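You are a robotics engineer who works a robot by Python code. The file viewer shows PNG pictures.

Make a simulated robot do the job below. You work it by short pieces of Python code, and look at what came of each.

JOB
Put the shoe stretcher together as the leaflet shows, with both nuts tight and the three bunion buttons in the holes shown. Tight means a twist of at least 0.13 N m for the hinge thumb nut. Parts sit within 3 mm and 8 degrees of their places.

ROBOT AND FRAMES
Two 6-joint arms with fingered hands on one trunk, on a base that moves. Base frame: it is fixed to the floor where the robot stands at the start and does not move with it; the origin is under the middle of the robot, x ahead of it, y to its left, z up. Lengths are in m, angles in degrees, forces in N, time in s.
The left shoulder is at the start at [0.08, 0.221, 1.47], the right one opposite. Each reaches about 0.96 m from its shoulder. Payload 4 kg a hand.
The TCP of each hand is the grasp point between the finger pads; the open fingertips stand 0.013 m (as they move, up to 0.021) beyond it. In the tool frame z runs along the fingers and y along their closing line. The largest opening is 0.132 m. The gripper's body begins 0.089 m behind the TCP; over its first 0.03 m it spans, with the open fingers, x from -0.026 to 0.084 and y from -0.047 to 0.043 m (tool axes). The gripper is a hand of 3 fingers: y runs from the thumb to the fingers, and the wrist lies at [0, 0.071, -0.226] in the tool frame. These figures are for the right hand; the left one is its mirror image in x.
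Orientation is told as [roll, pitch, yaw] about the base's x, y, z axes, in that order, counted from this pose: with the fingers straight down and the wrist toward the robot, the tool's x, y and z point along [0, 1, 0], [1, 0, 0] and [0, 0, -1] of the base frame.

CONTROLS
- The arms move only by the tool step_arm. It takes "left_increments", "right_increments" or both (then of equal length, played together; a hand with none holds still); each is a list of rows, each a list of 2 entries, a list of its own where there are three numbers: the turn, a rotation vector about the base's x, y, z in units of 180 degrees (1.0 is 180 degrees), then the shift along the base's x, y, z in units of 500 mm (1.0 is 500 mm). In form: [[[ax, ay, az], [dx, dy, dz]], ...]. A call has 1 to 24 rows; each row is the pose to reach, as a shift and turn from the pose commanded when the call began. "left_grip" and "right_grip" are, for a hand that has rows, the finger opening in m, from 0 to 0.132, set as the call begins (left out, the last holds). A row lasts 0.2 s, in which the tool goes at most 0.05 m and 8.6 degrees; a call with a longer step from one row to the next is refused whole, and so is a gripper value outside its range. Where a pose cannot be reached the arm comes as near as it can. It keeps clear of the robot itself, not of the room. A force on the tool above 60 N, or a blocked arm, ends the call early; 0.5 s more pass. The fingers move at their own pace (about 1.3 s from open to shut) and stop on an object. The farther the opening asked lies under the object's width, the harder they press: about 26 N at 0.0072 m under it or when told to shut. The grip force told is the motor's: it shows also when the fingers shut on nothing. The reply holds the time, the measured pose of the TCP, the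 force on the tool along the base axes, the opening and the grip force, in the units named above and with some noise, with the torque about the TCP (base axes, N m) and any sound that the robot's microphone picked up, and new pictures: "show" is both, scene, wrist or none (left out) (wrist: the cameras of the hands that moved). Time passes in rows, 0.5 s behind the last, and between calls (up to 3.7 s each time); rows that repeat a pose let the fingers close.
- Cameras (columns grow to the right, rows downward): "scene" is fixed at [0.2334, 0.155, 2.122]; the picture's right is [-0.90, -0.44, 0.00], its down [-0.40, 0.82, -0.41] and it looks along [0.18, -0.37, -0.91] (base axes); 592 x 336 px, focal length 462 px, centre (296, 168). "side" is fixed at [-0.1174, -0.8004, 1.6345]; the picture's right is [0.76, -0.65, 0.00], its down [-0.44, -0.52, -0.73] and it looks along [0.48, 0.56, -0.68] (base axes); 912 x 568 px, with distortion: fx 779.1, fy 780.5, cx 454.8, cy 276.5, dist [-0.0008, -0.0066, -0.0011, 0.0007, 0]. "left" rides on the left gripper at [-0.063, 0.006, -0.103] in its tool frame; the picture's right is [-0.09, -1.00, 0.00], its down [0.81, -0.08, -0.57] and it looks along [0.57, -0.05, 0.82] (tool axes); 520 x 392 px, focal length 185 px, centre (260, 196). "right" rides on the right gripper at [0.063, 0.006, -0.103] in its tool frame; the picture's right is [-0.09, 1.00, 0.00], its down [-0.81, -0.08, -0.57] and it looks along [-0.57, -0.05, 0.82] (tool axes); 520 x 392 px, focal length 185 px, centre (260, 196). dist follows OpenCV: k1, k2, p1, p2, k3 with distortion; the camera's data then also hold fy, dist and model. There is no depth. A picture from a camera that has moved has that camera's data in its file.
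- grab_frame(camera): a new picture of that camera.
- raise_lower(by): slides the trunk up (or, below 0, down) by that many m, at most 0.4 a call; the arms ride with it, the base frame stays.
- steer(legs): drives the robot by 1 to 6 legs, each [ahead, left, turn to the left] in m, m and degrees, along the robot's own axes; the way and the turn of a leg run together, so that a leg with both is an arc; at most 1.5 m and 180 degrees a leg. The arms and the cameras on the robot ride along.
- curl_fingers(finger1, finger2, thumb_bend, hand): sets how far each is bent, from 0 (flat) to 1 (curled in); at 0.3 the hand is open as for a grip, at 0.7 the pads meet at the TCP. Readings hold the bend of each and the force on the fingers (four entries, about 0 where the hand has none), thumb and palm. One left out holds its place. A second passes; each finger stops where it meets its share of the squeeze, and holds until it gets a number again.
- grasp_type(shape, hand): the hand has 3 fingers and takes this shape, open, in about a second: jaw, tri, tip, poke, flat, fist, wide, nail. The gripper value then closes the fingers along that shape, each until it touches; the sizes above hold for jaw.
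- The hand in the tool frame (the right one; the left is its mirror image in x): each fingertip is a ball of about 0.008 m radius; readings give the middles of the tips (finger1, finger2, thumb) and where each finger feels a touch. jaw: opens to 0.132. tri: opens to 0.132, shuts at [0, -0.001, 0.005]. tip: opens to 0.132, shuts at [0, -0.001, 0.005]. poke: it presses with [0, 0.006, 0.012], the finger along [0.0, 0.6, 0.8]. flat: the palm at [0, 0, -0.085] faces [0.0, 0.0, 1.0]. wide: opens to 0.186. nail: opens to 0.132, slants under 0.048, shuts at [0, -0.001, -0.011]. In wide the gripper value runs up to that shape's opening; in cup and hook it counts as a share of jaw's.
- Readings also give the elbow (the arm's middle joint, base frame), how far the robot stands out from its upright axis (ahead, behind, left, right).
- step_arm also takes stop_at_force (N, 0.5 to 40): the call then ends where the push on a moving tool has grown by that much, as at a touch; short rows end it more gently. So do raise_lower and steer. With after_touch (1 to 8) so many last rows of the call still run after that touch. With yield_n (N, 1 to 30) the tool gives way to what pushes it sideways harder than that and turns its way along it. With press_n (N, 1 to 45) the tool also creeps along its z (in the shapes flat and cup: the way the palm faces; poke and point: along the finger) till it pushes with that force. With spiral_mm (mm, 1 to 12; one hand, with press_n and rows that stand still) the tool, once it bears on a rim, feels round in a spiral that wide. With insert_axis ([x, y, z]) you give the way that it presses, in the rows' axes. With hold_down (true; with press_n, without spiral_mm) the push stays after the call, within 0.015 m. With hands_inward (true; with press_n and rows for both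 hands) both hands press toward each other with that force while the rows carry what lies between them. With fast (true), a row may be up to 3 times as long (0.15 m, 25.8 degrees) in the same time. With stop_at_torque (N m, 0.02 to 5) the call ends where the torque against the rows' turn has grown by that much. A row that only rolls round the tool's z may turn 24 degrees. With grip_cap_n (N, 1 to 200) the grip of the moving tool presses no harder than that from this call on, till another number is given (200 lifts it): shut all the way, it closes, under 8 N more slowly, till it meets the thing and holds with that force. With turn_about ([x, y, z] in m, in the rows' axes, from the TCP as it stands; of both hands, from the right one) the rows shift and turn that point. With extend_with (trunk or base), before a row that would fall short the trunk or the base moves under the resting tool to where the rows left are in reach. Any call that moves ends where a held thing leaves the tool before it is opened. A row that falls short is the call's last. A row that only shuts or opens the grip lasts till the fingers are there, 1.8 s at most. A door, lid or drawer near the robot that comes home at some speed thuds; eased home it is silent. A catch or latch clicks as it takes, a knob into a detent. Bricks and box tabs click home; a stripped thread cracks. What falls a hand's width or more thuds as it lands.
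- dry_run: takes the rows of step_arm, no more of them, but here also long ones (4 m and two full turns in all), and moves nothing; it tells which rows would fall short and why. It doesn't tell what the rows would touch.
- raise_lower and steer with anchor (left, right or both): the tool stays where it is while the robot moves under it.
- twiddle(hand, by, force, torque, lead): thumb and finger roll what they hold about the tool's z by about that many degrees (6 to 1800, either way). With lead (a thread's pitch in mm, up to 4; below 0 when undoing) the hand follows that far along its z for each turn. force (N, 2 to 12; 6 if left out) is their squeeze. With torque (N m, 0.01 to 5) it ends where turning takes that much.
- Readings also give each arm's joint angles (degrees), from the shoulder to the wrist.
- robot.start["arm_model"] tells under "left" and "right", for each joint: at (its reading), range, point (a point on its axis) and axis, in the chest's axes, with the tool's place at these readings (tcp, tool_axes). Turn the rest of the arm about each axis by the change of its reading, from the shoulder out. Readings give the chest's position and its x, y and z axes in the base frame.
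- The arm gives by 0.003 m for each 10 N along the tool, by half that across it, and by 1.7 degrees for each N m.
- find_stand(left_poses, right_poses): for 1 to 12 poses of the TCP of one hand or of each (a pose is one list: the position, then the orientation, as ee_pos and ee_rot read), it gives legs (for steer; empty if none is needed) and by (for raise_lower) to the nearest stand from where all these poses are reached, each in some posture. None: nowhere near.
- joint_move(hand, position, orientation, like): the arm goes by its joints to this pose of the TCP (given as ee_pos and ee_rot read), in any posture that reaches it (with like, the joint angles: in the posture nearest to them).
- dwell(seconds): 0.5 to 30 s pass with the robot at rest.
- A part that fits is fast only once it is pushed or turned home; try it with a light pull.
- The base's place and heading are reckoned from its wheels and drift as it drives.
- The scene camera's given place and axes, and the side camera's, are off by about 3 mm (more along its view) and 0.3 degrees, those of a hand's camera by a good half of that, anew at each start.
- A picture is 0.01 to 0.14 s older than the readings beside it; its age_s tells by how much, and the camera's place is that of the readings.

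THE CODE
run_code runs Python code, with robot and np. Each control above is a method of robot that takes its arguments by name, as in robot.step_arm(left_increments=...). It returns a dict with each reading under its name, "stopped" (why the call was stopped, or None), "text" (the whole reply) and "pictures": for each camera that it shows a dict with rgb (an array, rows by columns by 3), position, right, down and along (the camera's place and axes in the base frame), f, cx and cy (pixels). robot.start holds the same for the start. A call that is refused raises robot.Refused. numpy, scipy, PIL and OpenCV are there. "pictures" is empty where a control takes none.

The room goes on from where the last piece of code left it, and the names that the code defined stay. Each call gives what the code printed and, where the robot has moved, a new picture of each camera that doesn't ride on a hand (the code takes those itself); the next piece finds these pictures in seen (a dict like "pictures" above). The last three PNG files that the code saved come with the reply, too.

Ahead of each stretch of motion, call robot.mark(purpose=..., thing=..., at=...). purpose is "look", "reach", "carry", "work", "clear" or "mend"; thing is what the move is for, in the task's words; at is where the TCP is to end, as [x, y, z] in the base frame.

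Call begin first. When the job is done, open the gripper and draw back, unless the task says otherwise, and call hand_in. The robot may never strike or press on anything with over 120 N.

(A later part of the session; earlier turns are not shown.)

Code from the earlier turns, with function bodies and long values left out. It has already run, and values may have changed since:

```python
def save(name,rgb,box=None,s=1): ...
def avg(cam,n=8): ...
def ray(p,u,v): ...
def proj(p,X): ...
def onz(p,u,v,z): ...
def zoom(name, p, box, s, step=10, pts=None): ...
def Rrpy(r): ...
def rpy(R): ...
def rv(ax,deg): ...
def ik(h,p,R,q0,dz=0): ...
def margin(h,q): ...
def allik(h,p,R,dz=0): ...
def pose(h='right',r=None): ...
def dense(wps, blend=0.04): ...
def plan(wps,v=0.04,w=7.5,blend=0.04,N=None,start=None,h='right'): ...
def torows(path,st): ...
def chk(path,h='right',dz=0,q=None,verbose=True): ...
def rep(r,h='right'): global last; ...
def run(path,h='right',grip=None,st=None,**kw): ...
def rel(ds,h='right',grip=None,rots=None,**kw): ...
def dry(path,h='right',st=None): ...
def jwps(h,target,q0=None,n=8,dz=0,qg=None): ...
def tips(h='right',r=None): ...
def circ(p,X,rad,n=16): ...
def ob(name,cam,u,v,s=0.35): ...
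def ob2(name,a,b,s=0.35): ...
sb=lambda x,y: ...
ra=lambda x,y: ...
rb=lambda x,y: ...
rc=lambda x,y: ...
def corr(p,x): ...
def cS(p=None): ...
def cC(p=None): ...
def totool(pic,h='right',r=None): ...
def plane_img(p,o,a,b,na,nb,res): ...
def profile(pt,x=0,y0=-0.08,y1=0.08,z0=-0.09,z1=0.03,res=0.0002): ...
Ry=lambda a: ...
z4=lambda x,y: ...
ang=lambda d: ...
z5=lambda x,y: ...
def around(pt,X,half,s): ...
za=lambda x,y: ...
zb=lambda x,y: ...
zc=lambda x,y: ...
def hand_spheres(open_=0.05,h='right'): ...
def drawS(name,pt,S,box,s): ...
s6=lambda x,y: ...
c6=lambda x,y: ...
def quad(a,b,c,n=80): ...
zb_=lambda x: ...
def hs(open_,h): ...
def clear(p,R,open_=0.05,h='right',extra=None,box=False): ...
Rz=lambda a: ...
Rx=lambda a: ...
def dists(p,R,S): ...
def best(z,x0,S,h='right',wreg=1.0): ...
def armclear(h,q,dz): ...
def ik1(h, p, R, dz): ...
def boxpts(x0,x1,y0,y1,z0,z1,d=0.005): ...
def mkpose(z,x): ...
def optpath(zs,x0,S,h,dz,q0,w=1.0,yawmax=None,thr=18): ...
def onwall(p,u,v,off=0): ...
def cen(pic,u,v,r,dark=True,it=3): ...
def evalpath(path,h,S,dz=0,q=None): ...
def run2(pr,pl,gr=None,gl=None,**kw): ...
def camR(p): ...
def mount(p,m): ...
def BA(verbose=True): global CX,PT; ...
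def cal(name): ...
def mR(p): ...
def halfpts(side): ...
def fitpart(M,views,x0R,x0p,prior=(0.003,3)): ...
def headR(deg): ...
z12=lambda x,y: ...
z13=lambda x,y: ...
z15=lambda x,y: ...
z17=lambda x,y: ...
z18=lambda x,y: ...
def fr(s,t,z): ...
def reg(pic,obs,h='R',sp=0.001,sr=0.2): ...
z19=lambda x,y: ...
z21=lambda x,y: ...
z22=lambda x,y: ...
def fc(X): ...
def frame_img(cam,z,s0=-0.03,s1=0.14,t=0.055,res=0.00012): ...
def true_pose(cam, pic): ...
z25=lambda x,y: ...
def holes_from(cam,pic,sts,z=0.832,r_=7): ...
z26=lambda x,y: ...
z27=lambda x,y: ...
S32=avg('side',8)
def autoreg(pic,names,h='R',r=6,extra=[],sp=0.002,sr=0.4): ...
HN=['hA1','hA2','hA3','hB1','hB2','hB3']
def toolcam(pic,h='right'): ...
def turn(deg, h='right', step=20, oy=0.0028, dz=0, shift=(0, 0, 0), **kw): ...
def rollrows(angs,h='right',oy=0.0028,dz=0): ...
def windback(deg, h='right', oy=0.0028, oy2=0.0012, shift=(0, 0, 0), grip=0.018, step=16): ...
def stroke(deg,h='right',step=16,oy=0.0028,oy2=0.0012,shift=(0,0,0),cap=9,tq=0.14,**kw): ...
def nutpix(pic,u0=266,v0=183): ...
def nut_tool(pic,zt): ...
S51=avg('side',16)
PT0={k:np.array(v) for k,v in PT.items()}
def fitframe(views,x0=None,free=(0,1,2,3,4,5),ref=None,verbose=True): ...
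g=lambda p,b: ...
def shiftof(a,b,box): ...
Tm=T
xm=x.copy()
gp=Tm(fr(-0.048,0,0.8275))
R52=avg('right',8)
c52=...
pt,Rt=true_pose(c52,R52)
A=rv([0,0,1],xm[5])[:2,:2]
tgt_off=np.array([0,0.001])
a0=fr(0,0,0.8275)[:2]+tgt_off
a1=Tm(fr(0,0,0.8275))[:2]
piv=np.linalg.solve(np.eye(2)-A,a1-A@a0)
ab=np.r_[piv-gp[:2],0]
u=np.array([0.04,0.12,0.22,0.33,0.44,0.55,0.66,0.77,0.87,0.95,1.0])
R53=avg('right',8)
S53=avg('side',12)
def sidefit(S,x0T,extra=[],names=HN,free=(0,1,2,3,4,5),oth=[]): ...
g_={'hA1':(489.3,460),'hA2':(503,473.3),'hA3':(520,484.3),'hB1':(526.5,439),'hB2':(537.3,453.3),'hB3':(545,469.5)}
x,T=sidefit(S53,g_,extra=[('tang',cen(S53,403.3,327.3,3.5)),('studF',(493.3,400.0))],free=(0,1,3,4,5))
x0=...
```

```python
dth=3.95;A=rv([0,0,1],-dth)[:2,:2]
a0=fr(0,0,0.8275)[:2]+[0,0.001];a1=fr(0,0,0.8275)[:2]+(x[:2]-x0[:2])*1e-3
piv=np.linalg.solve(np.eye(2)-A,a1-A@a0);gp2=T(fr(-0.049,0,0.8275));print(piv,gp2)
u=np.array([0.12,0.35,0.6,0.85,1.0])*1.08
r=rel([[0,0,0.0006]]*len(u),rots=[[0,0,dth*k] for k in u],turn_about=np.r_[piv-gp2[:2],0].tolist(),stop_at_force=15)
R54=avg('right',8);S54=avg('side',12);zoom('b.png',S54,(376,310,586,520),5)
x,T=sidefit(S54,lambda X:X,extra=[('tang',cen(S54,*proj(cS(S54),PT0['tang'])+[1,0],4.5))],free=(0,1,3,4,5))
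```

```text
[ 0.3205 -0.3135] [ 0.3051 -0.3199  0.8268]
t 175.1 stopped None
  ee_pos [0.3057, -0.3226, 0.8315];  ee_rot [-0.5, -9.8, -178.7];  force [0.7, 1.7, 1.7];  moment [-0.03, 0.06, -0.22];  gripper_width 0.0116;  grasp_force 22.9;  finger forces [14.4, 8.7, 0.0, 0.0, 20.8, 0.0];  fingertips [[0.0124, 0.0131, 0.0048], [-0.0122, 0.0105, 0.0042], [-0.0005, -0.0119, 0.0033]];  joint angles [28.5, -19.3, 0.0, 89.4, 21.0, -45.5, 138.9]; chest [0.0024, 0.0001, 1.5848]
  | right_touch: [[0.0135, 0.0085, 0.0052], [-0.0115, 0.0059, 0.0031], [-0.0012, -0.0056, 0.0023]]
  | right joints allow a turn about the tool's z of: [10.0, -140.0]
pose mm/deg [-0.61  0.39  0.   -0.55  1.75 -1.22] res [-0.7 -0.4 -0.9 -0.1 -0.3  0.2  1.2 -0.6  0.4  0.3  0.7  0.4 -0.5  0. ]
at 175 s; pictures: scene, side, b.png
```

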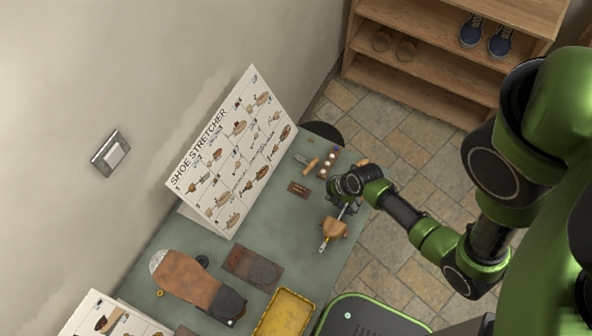

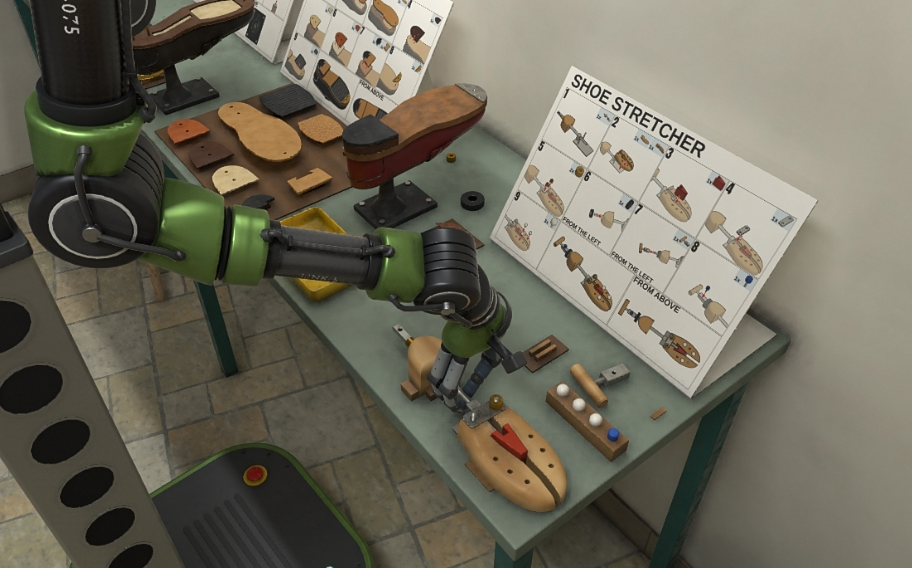

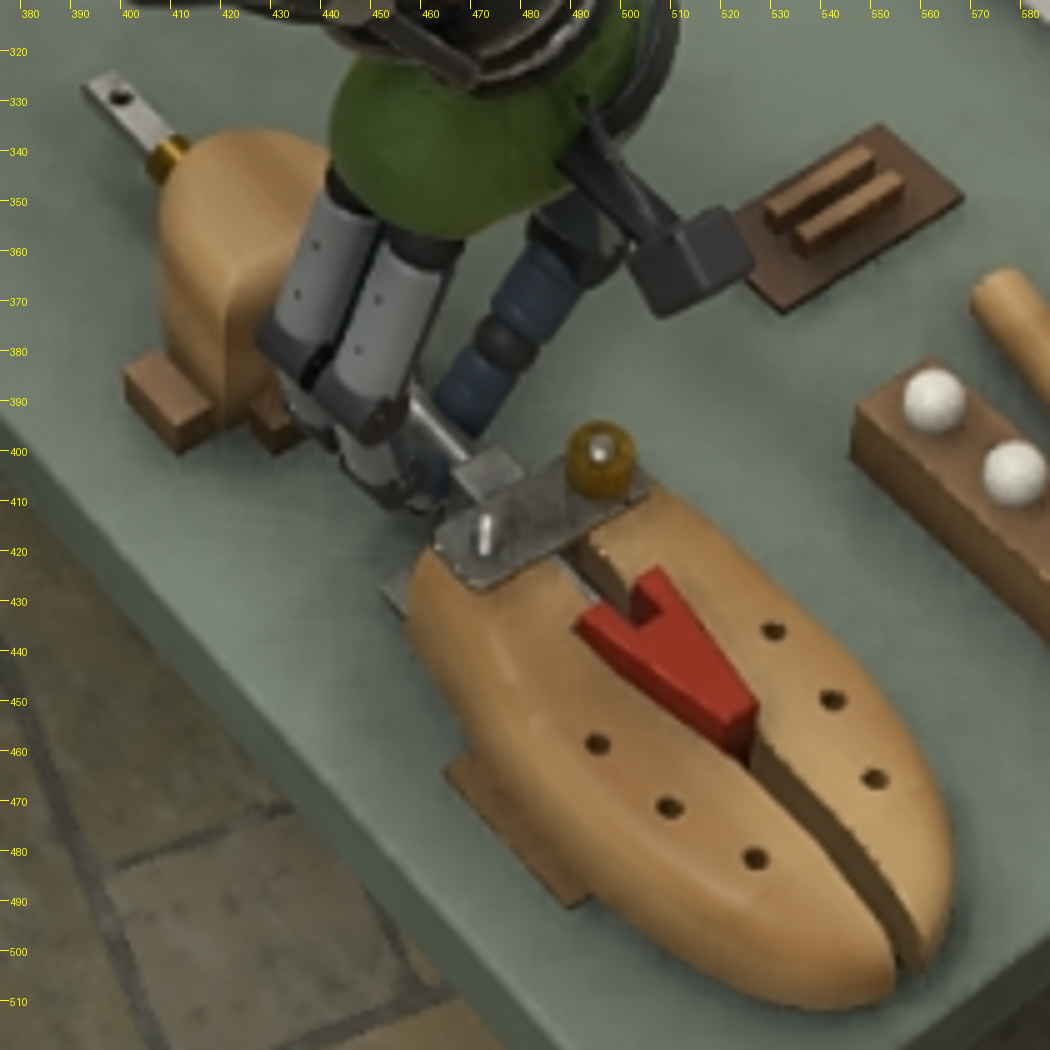

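```python
ab=fr(-0.070,0,0.8275)-fr(-0.049,0,0.8275)
r=rel([[0,0,0]]*2,rots=[[0,0,0.6],[0,0,1.2]],turn_about=ab.tolist())
S55=avg('side',12);zoom('b.png',S55,(376,310,586,520),5)
x,T=sidefit(S55,lambda X:X,extra=[('tang',cen(S55,*proj(cS(S55),PT0['tang'])+[1,0],4.5))],free=(0,1,3,4,5))
```

```text
t 175.7 stopped None
  ee_pos [0.3055, -0.3228, 0.8315];  ee_rot [-0.4, -10.1, -177.7];  force [-0.3, 1.3, 0.9];  moment [-0.02, 0.03, -0.2];  gripper_width 0.0116;  grasp_force 22.8;  finger forces [14.4, 8.7, 0.1, 0.0, 20.8, 0.0];  fingertips [[0.0124, 0.0131, 0.0048], [-0.0122, 0.0105, 0.0042], [-0.0005, -0.0119, 0.0033]];  joint angles [28.6, -19.2, 0.0, 89.3, 21.3, -45.9, 137.8]; chest [0.0027, 0.0006, 1.5861]
  | right_touch: [[0.0126, 0.0091, 0.0055], [-0.0116, 0.0054, 0.0038], [-0.0013, -0.0051, 0.0033]]
  | right joints allow a turn about the tool's z of: [10.0, -140.0]
pose mm/deg [-0.25 -0.02  0.   -0.56  1.88 -0.52] res [-1.1 -0.4 -0.8 -0.1 -0.1  0.1  0.9 -0.6  0.2  0.   1.3  0.7 -0.4  0. ]
at 176 s; pictures: scene, side, b.png
```

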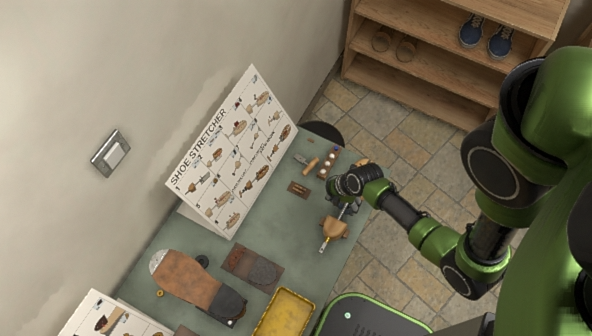

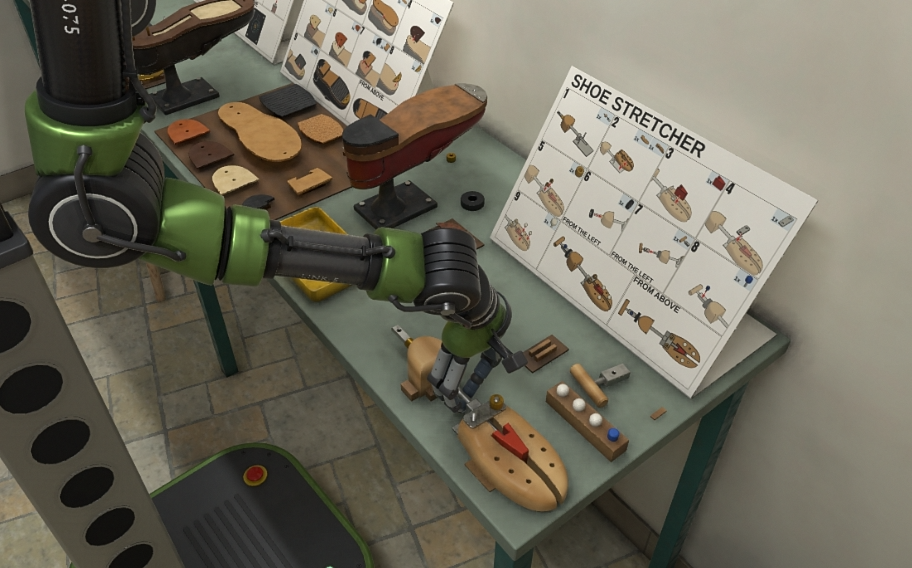

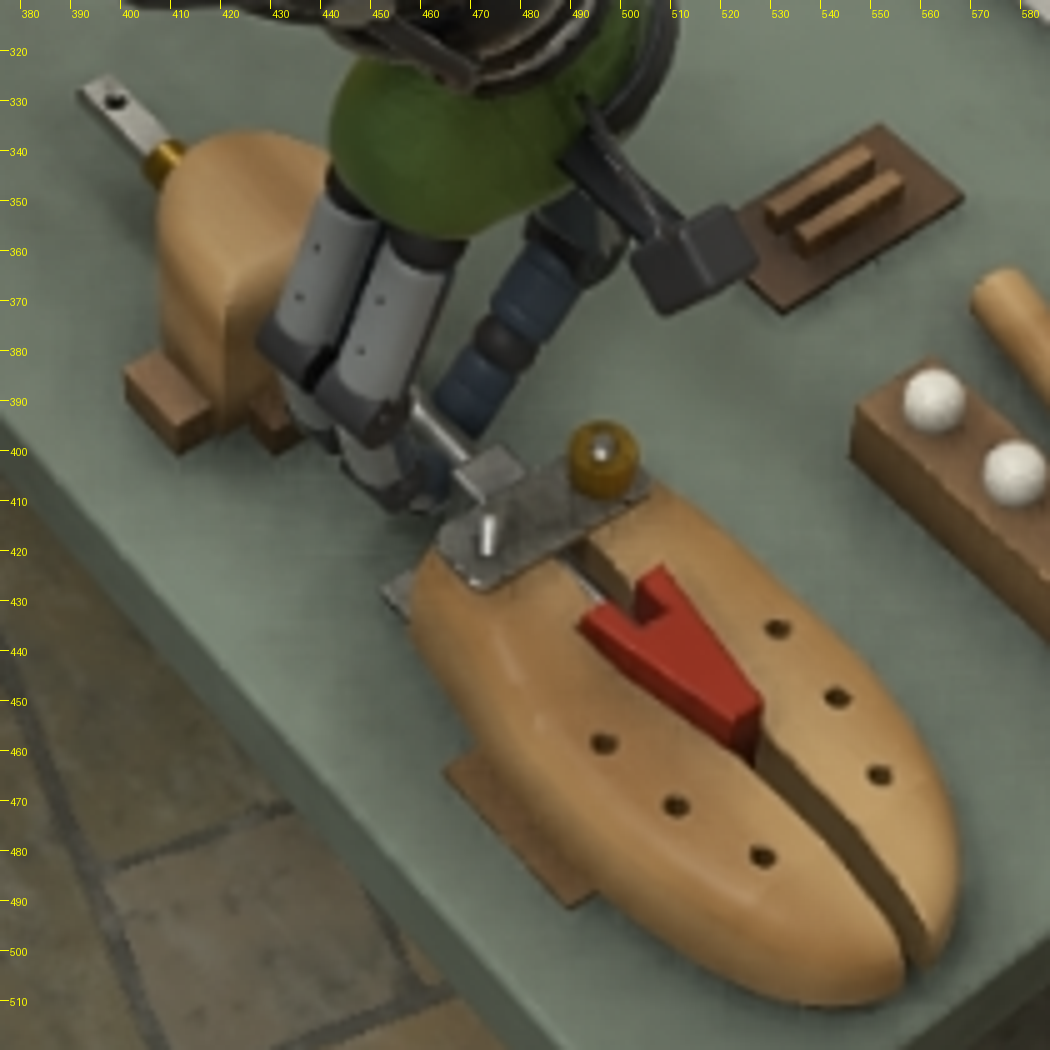

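```python
r=rel([[0,0,0]],grip=0.024)
S56=avg('side',12)
x,T=sidefit(S56,lambda X:X,extra=[('tang',cen(S56,*proj(cS(S56),PT0['tang'])+[1,0],4.5))],free=(0,1,3,4,5))
def Rtight(yaw,tilt=3): return rv([0,0,1],yaw)@Rrpy([0,-tilt,0])
p0,R0=pose();Rt_=Rtight(-57)
ctr=np.r_[PT0['studF'][:2]+[0.0003,0.0005],0.851]
tcp=ctr-Rt_@[0,0.0015,0.0045]-[0.0015,0,0.0005]
hov=tcp+[0,0,0.016]
path=plan([(p0+R0@[0,0,-0.030],R0),(p0+[0.010,-0.012,0.052],rv([0,1,0],6)@Rrpy([0,0,-150])),(hov+[0,0.004,0.008],Rtight(-90)),(hov,Rt_)],v=0.03,w=8.2,blend=0.03)
print(len(path),dry(path+[(tcp,Rt_)])[:200]);qs=chk(path,verbose=False);print([round(margin('right',q)) for q in qs])
Sx=hs(0.024,'right')
obst=np.array([np.r_[PT0[n][:2],z]+[dx,dy,0] for n in('studF','studN') for z,rr in((0.854,0.0085),(0.8575,0.003)) for dx,dy in((rr,0),(-rr,0),(0,rr),(0,-rr))])
heel=np.array([fr(s,t,z) for s in(-0.097,-0.11) for t in np.arange(-0.03,0.031,0.005) for z in(0.83,0.845,0.86)])
for p,R in path:
    X=Sx[:,:3]@R.T+p;print([round(1e3*(np.linalg.norm(X[:,None]-o[None],axis=2)-Sx[:,3:4]).min()) for o in(obst,heel)],end=' ')
```

```text
t 177.0 stopped None
  ee_pos [0.3055, -0.3229, 0.8311];  ee_rot [-0.4, -10.0, -177.5];  force [-1.3, -0.6, -0.7];  moment [0.02, 0.0, -0.01];  gripper_width 0.0238;  grasp_force 0.1;  finger forces [0.0, 0.0, 0.1, 0.0, 0.1, 0.0];  fingertips [[0.013, 0.0199, 0.0049], [-0.013, 0.0188, 0.0054], [0.0005, -0.0203, 0.0036]];  joint angles [28.7, -19.2, 0.0, 89.3, 21.6, -46.0, 137.2]; chest [0.0027, 0.0004, 1.5861]
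  | left_mean force: [-0.07, 0.05, -0.01]
  | right_mean force: [0.02, 0.51, 0.49]
  | right joints allow a turn about the tool's z of: [10.0, -140.0]
pose mm/deg [-0.34  0.02  0.   -0.37  2.23 -0.61] res [-1.  -0.4 -0.8 -0.1 -0.1  0.2  0.8 -0.4  0.4  0.   1.1  0.4 -0.4  0. ]
17 every row is in reach
[33, 42, 47, 48, 43, 38, 33, 28, 23, 19, 15, 12, 9, 6, 4, 3, 3]
[16, 30] [16, 37] [17, 40] [19, 42] [18, 44] [15, 45] [13, 47] [12, 48] [11, 50] [11, 52] [12, 53] [13, 55] [14, 57] [13, 59] [12, 60] [11, 62] [10, 63]
at 177 s; pictures: scene, side
```

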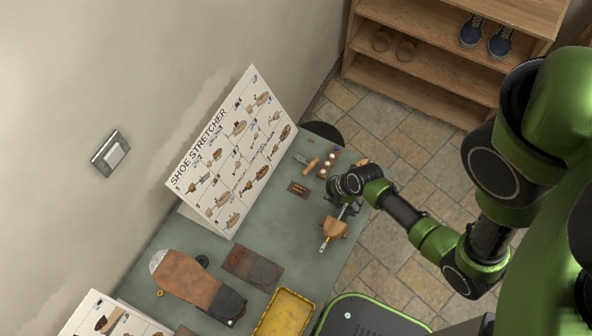

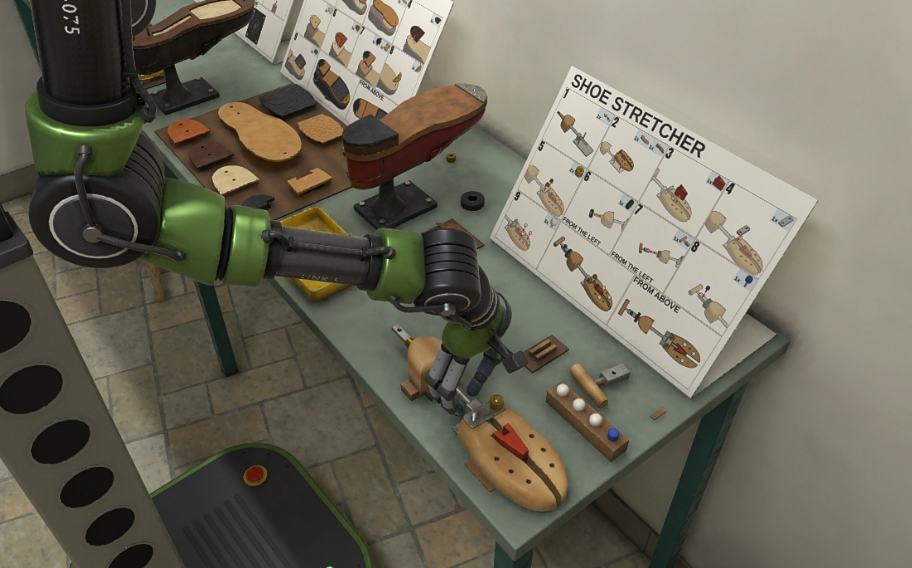

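```python
c=cS(S56)
for n in HN+['tang']:
    u,v=proj(c,PT0[n]);r_=5 if n!='tang' else 4;a=np.array(cen(S32,u,v,r_));b=np.array(cen(S56,u,v,r_));print(n,a.round(1),(b-a).round(2))
print('stud px per mm x,y,z',[(proj(c,PT0['hA2']+np.eye(3)[i]*0.001)-proj(c,PT0['hA2'])).round(2) for i in range(3)])
zoom('a.png',S32,(445,390,545,500),9);zoom('b.png',S56,(445,390,545,500),9)
R56=avg('right',8);save('c.png',R56['rgb'],(100,0,400,200),4)
```

```text
hA1 [496.3 460.1] [ 0.46 -1.27]
hA2 [510.9 472.6] [ 0.27 -1.14]
hA3 [528.4 482.5] [ 0.04 -0.98]
hB1 [531.5 436.1] [ 0.1  -0.08]
hB2 [543.2 449.9] [ 0.22 -0.03]
hB3 [551.9 465.6] [ 0.07 -0.14]
tang [398.3 331.4] [ 1.08 -1.21]
stud px per mm x,y,z [array([ 0.61, -0.47]), array([-0.58, -0.56]), array([ 0.04, -0.47])]
at 177 s; pictures: a.png, b.png, c.png
```

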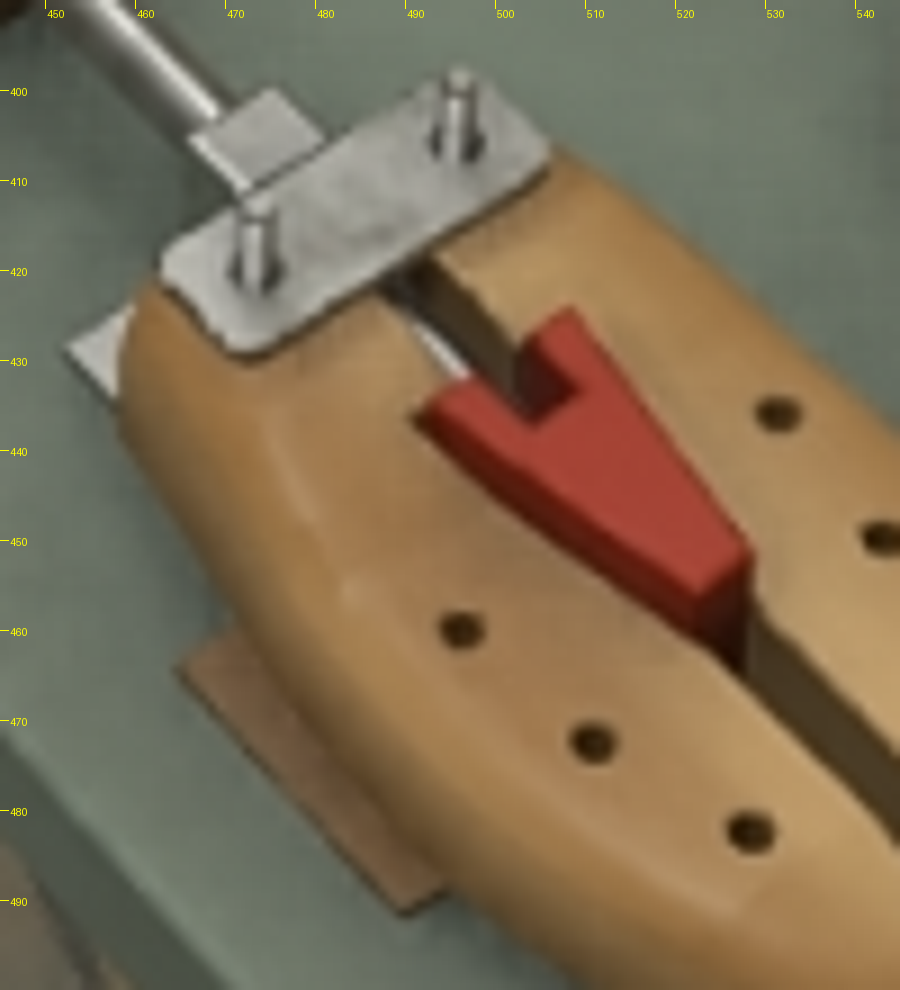

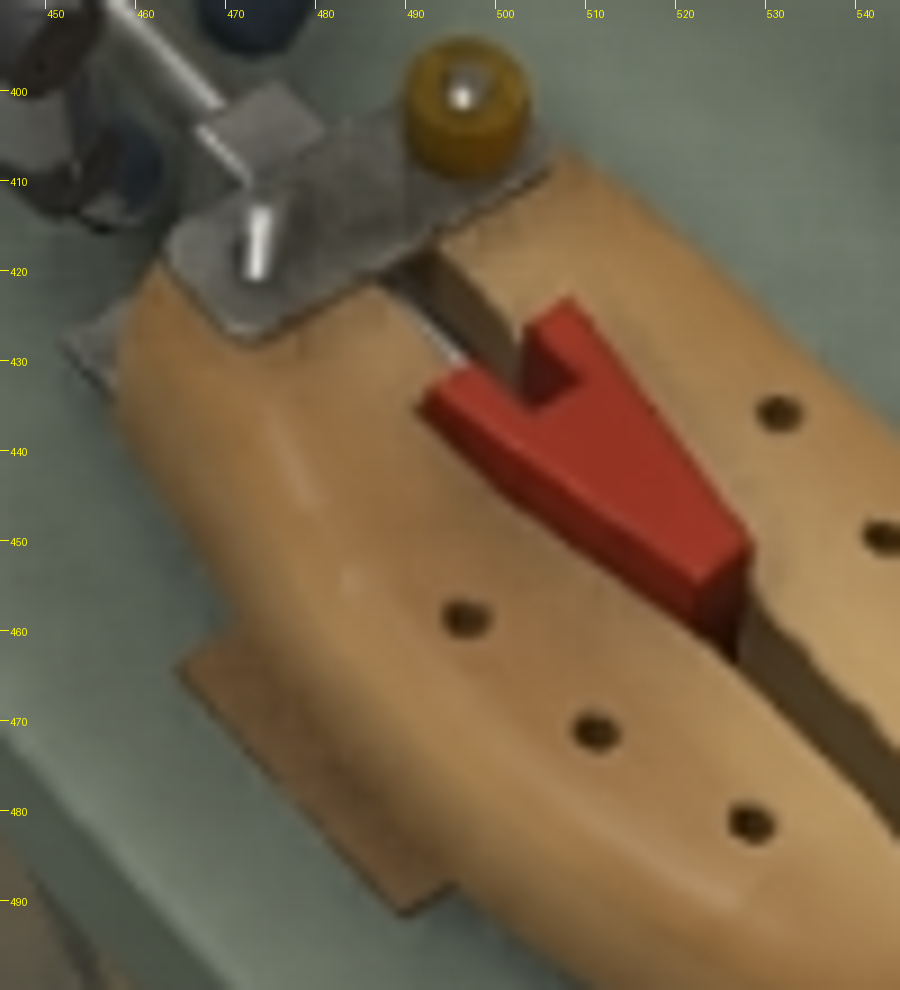

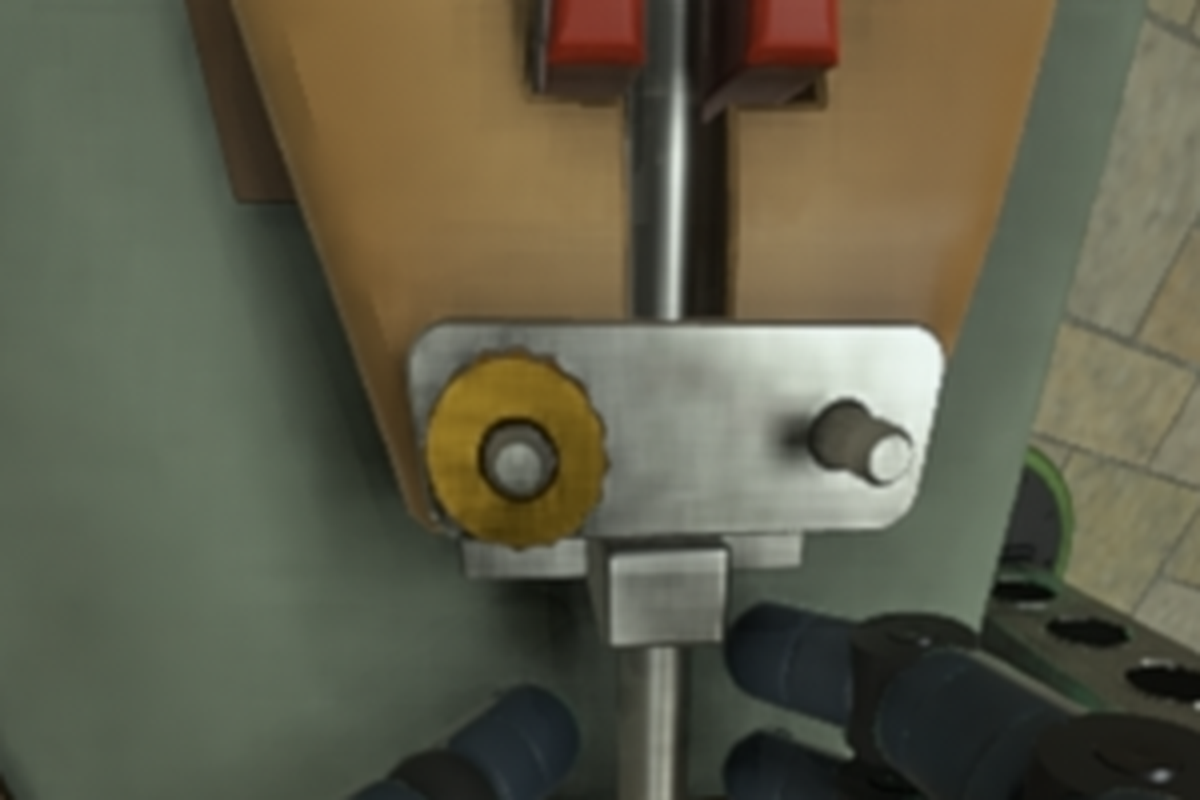

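```python
r=rel([[0,0,0]],grip=0.005)
ab=fr(-0.075,0,0.8275)-fr(-0.049,0,0.8275)
r=rel([[0,0,-0.0002*k] for k in(1,2,3,4)],rots=[[0,0,a] for a in(0.9,1.8,2.6,3.2)],turn_about=ab.tolist())
S57=avg('side',12);c=cS(S57)
def dpix(S,ref=None):
    for n in HN+['tang']:
        u,v=proj(c,PT0[n]);r_=5 if n!='tang' else 4;a=np.array(cen(ref or S32,u,v,r_));b=np.array(cen(S,u,v,r_));print(n,(b-a).round(2),end=' ')
dpix(S57);zoom('b.png',S57,(445,390,545,500),9)
```

```text
t 179.5 stopped None
  ee_pos [0.306, -0.323, 0.8312];  ee_rot [-0.5, -10.0, -177.6];  force [0.5, 0.4, 0.3];  moment [0.03, -0.04, -0.05];  gripper_width 0.0123;  grasp_force 16.9;  finger forces [8.5, 7.6, 0.0, 0.0, 15.5, 0.1];  fingertips [[0.0122, 0.0127, 0.0052], [-0.0118, 0.0108, 0.0034], [-0.0001, -0.0109, 0.0024]];  joint angles [28.6, -19.2, 0.0, 89.3, 21.6, -46.1, 137.3]; chest [0.0019, 0.0014, 1.5846]
  | left_mean force: [0.05, -0.04, 0.16]
  | right_mean force: [-0.2, 0.21, 0.17]
  | right_touch: [[0.0138, 0.0079, 0.0046], [-0.0101, 0.0042, 0.0041], [-0.0011, -0.0049, 0.0026]]
  | right joints allow a turn about the tool's z of: [20.0, -140.0]
t 180.6 stopped None
  ee_pos [0.3063, -0.3223, 0.8302];  ee_rot [-0.4, -10.1, -174.5];  force [-3.0, 1.4, 0.0];  moment [0.0, 0.05, -0.18];  gripper_width 0.0117;  grasp_force 23.3;  finger forces [15.4, 8.9, 0.1, 0.1, 19.8, 0.0];  fingertips [[0.0122, 0.0127, 0.0052], [-0.0115, 0.0098, 0.0038], [-0.0001, -0.0109, 0.0024]];  joint angles [28.7, -18.8, 0.0, 88.9, 22.8, -47.2, 133.8]; chest [0.0029, 0.0012, 1.5842]
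  | right_touch: [[0.014, 0.0099, 0.0049], [-0.0111, 0.0048, 0.0037], [-0.0017, -0.0045, 0.0021]]
  | right joints allow a turn about the tool's z of: [20.0, -140.0]
hA1 [ 1.67 -0.26] hA2 [ 1.56 -0.19] hA3 [ 1.73 -0.12] hB1 [ 1.14 -0.47] hB2 [ 1.55 -0.41] hB3 [ 1.55 -0.36] tang [ 0.95 -1.5 ]
at 181 s; pictures: scene, side, b.png
```

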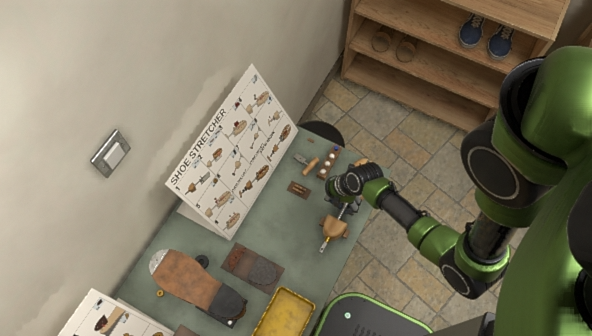

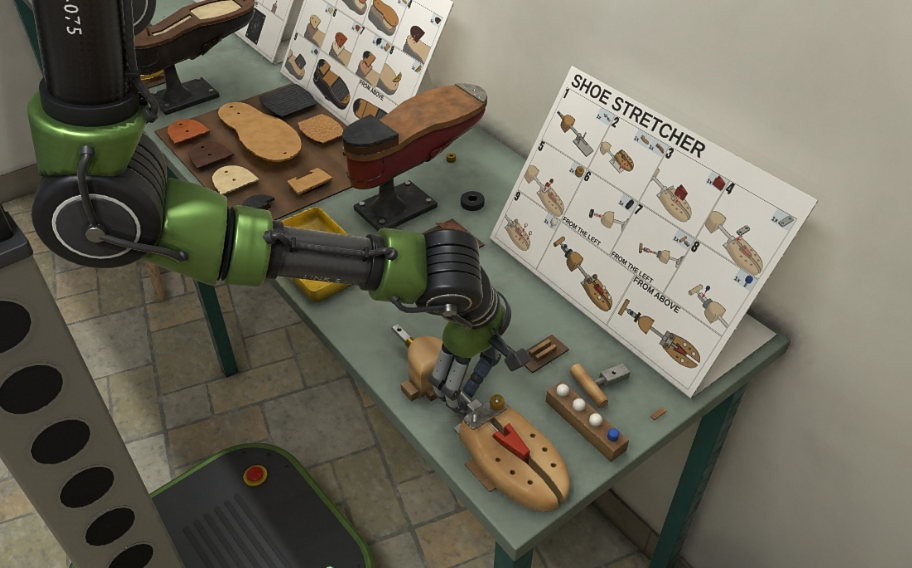

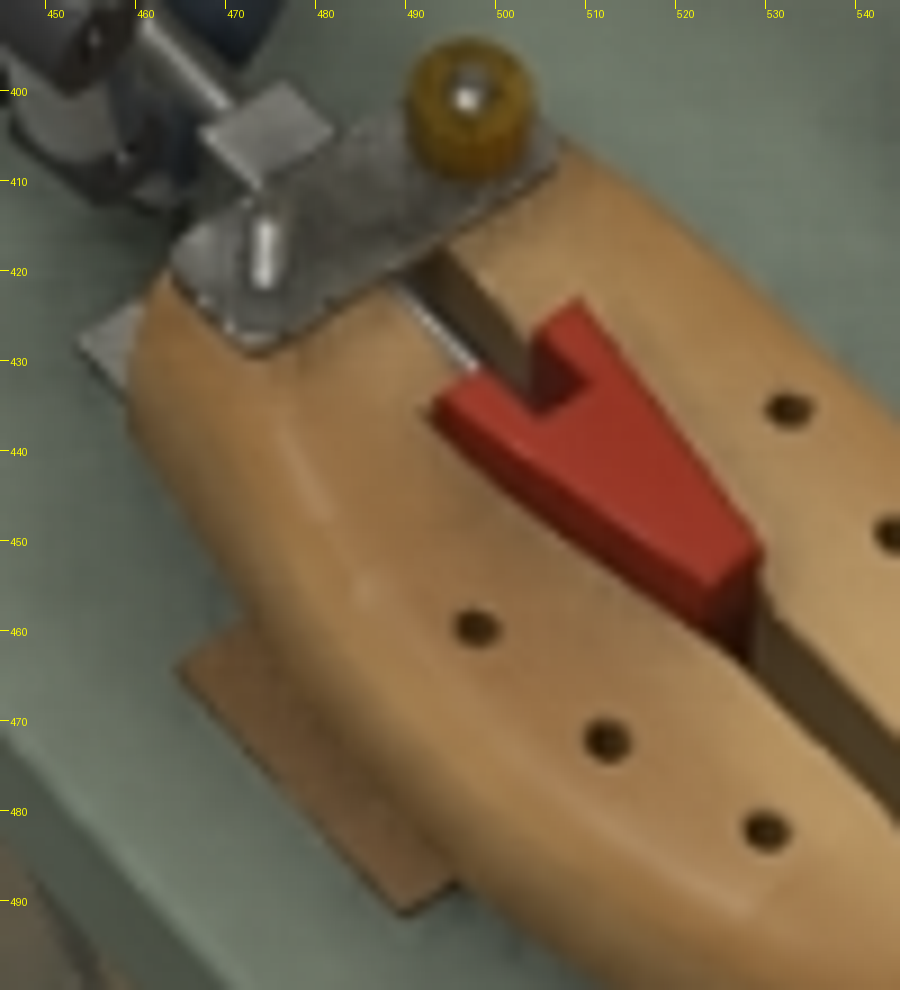

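```python
r=rel([[0,0,0]],grip=0.024)
p0,R0=pose();Rt_=Rtight(-57)
ctr=np.r_[PT0['studF'][:2]+[0.0015,-0.0008],0.851]
tcp=ctr-Rt_@[0,0.0015,0.0045]-[0.001,0,0.0005]
hov=tcp+[0,0,0.014]
path=plan([(p0+R0@[0,0,-0.030],R0),(p0+[0.010,-0.012,0.052],rv([0,1,0],6)@Rrpy([0,0,-150])),(hov+[0,0.004,0.010],Rtight(-90)),(hov,Rt_)],v=0.03,w=8.2,blend=0.03)
d_=dry(path+[(tcp,Rt_)]);print(len(path),d_[:200])
if d_.startswith('every'):
    robot.mark(purpose='reach',thing='first hinge thumb nut',at=tcp.tolist())
    r=run(path)
R58=avg('right',10);S58=avg('side',12);dpix(S58);save('a.png',R58['rgb'],(100,60,440,290),3.6);zoom('b.png',S58,(456,387,516,432),20)
```

```text
t 182.6 stopped None
  ee_pos [0.3058, -0.3234, 0.8296];  ee_rot [-0.3, -10.2, -174.2];  force [-0.7, 0.4, -0.8];  moment [-0.02, -0.01, -0.01];  gripper_width 0.0243;  grasp_force 0.0;  finger forces [0.1, 0.0, 0.0, 0.1, 0.0, 0.0];  fingertips [[0.0118, 0.0203, 0.0048], [-0.0123, 0.0196, 0.0051], [-0.0002, -0.0207, 0.0043]];  joint angles [28.7, -18.7, 0.0, 88.7, 23.0, -47.1, 133.3]; chest [0.003, 0.0011, 1.5842]
  | left_mean force: [0.02, -0.14, 0.07]
  | right_mean force: [-0.69, 1.06, -1.1]
  | right joints allow a turn about the tool's z of: [20.0, -140.0]
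17 every row is in reach
t 186.4 stopped None
  ee_pos [0.323, -0.3705, 0.8691];  ee_rot [0.2, -2.5, -57.1];  force [0.3, -0.3, 0.1];  moment [-0.01, 0.01, -0.01];  gripper_width 0.0243;  grasp_force 0.1;  finger forces [0.0, 0.1, 0.0, 0.0, 0.0, 0.0];  fingertips [[0.0118, 0.0203, 0.0048], [-0.0123, 0.0196, 0.0051], [-0.0002, -0.0207, 0.0043]];  joint angles [36.3, -3.8, 0.0, 81.5, 13.7, -112.5, 22.0]; chest [0.0025, 0.0008, 1.5839]
  | right joints allow a turn about the tool's z of: [150.0, -200.0]
hA1 [ 1.28 -0.27] hA2 [ 1.35 -0.23] hA3 [ 1.53 -0.32] hB1 [ 0.89 -0.36] hB2 [ 1.31 -0.43] hB3 [ 1.43 -0.52] tang [ 1.07 -0.23]
at 186 s; pictures: scene, side, a.png, b.png
```

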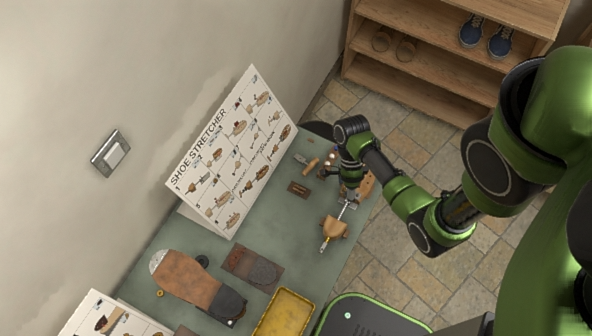

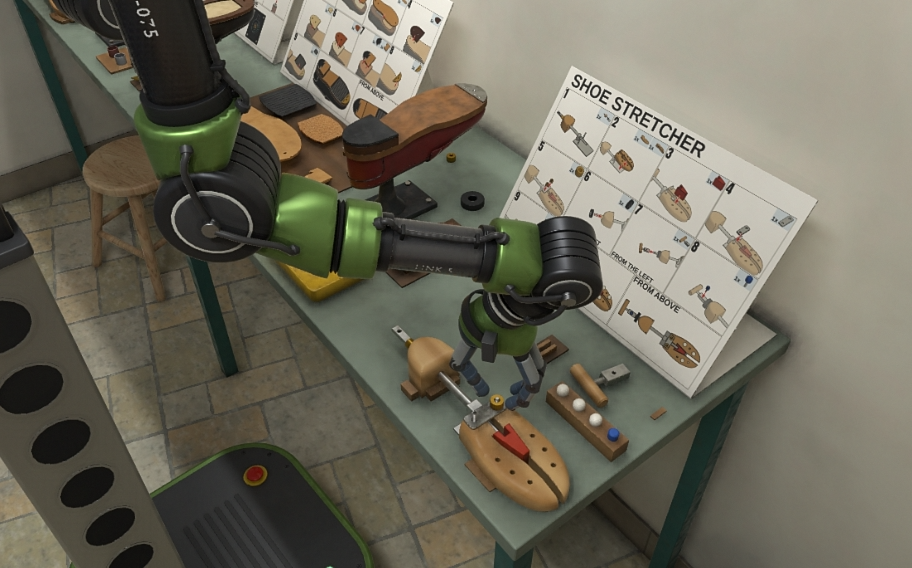

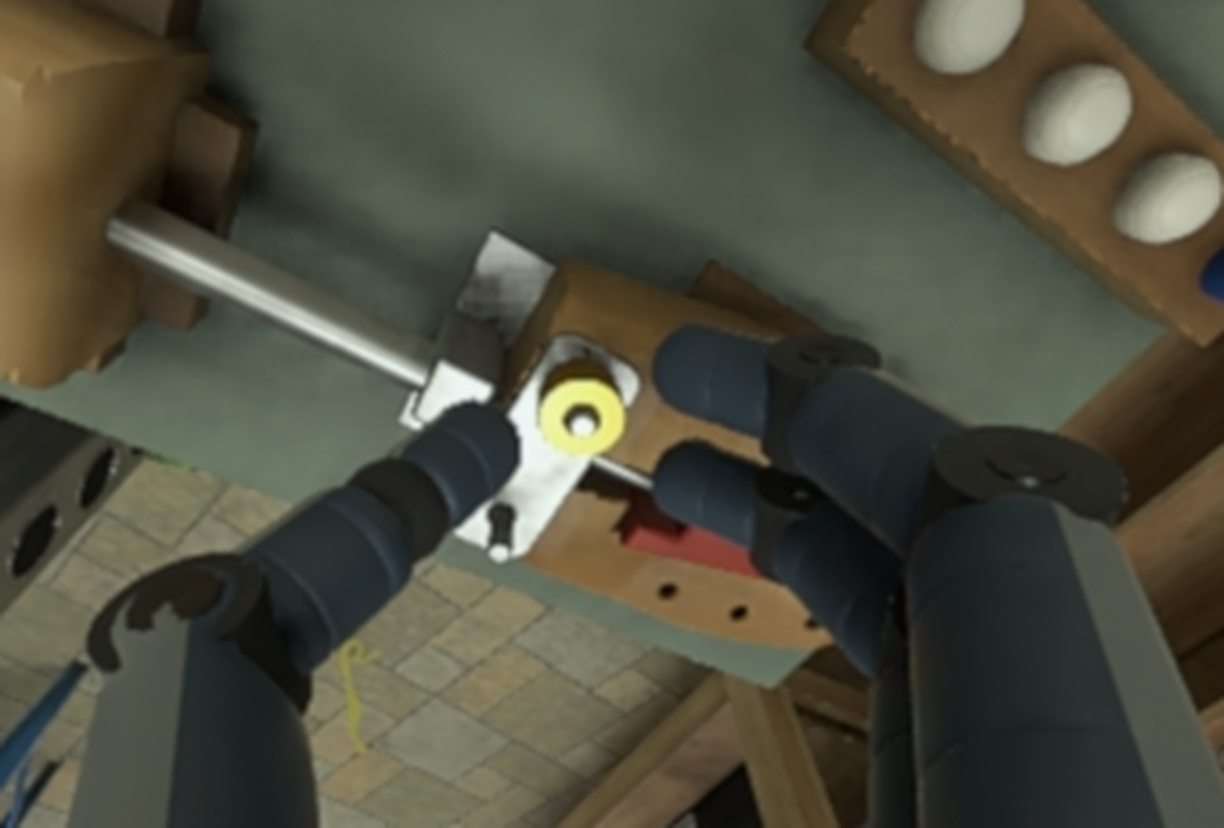

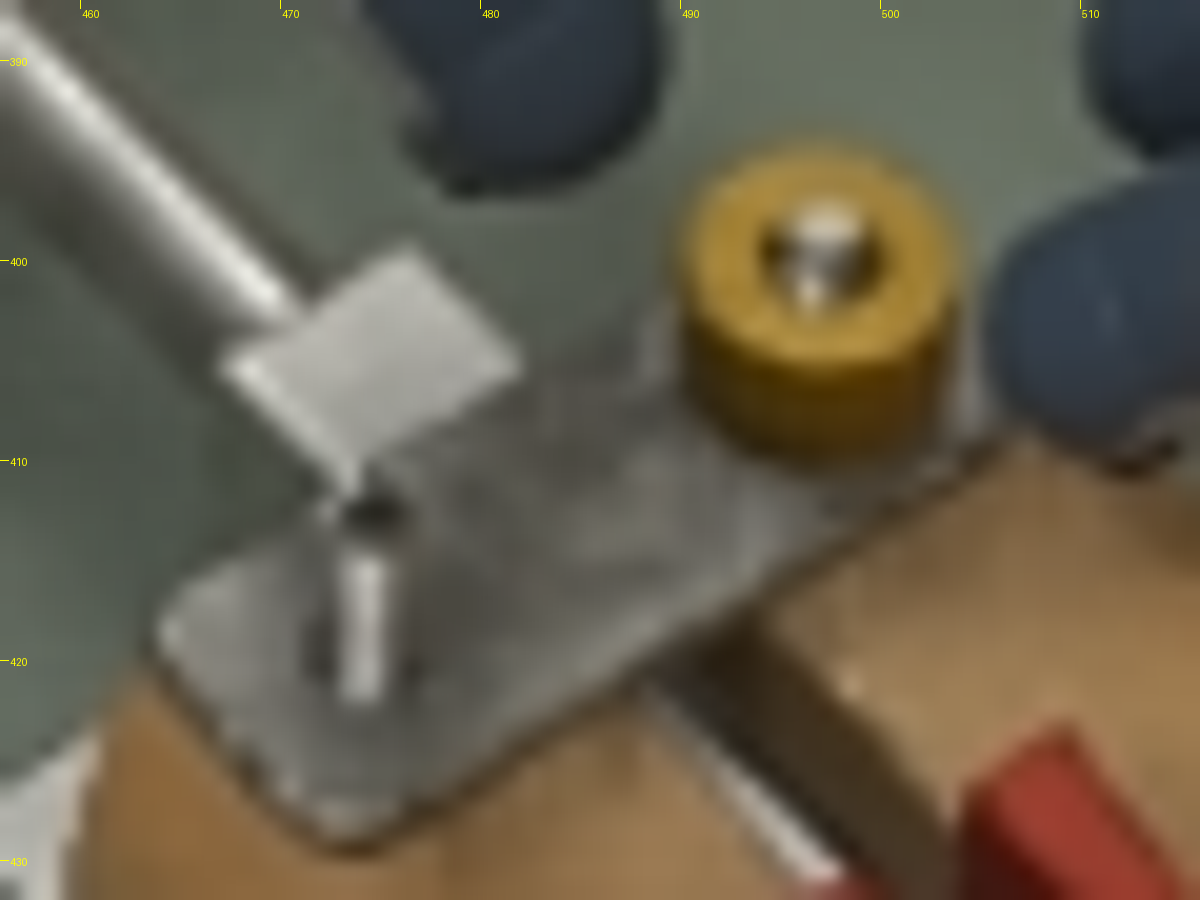

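```python
FO=np.array([0.0014,-0.0007,0])
zoom('a.png',R58,(225,145,295,225),13,step=5)
ob_=[('b1',cen(R58,369,66,22,dark=False)) ][:0]+[('b2',cen(R58,399,92,21,dark=False)),('b3',cen(R58,424.5,115,20,dark=False)),(PT0['hA1']+FO,cen(R58,285.5,224.3,4.5)),(PT0['hA2']+FO,cen(R58,305.3,230.2,4.5)),(PT0['studF']+FO,cen(R58,261.7,178.2,4,dark=False)),(PT0['studN']+FO,(238.9,213.4)),('tapeF1',(297.3,132))]
print([o[1] for o in ob_])
c58=reg(R58,ob_,sp=0.003,sr=0.3);pt,Rt=true_pose(c58,R58);print(pt,rpy(Rt))
un=nutpix(R58,261,175);print(un)
for z in(0.841,0.842,0.843,0.844): print(z,proj(c58,np.r_[(PT0['studN']+FO)[:2],z]).round(1))
for z in(0.853,0.854,0.855): print(z,proj(c58,np.r_[(PT0['studF']+FO)[:2],z]).round(1))
```

```text
[(401.3501456047677, 93.205759853718), (427.168345149855, 116.75237673219465), (285.55298353909467, 224.2577160493827), (305.29324644549763, 230.34063981042655), (261.9543918918919, 178.9206081081081), (238.9, 213.4), (297.3, 132)]
reg [ 1.1  1.7 -0.8] [-0.04  0.41  0.1 ] res px [-0.3 -0.6 -0.4  0.3 -0.   0.   0.2  0.4  0.1 -0.4 -0.4  0.4  1.   0.2]
[ 0.3234 -0.3689  0.8687] [ -0.1599  -2.3092 -56.9856]
[261.5094 177.0555]
0.841 [239.5 201.5]
0.842 [239.5 202.2]
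0.843 [239.4 202.9]
0.844 [239.4 203.6]
0.853 [261.7 175.6]
0.854 [261.8 176.3]
0.855 [261.9 177. ]
at 186 s; pictures: a.png
```

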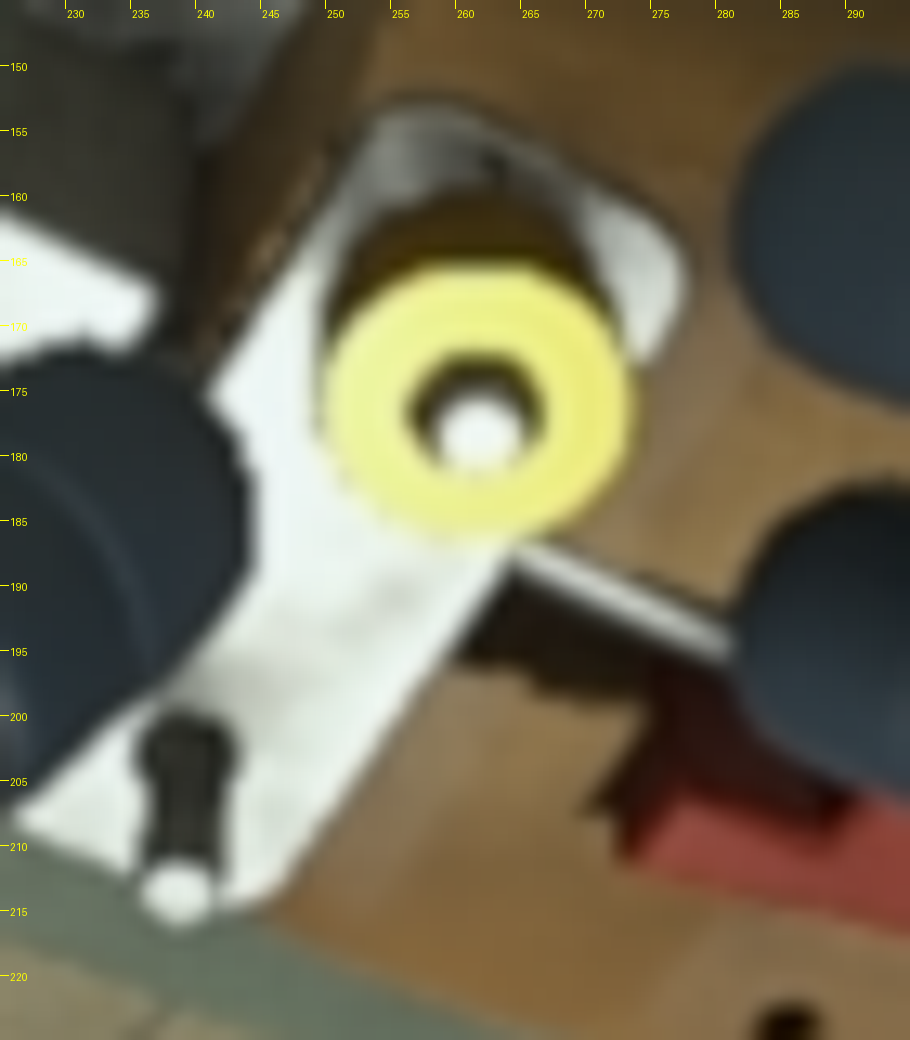

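```python
ntop=np.r_[(PT0['studF']+FO)[:2],0.8538];tcm=toolcam(R58)
dist=np.linalg.norm(ntop-c58['position']);o,d_=ray(tcm,261.6,176.3);X=o+d_*dist;print('nut top in tool',X)
Xs=onz(tcm,266.7,181.6,0.0022);print(Xs)
sh=Rt@(X-Xs);print(sh)
r=rel([sh*[0.7,0.7,0.3],sh*[1,1,0.62],sh*[1,1,0.87],sh],grip=0.018,stop_at_force=4)
R59=avg('right',10);S59=avg('side',8);zoom('a.png',R59,(225,145,305,225),12,step=5);zoom('b.png',S59,(466,380,526,425),18);print(nutpix(R59))
```

```text
nut top in tool [-0.0014  0.0011  0.0131]
[0.0005 0.0045 0.0022]
[-0.0032  0.0015 -0.011 ]
t 187.8 stopped None
  ee_pos [0.3199, -0.3691, 0.8572];  ee_rot [0.1, -2.5, -57.1];  force [-0.6, -0.1, -0.1];  moment [0.0, 0.05, 0.01];  gripper_width 0.0183;  grasp_force 0.0;  finger forces [0.1, 0.1, 0.0, 0.0, 0.0, 0.0];  fingertips [[0.0121, 0.0173, 0.0053], [-0.0122, 0.0172, 0.0046], [0.0007, -0.0174, 0.0042]];  joint angles [36.4, -3.7, 0.0, 79.5, 13.4, -110.7, 21.4]; chest [0.0024, 0.0009, 1.5839]
  | right joints allow a turn about the tool's z of: [140.0, -200.0]
[266.3656 181.1484]
at 188 s; pictures: scene, side, a.png, b.png
```

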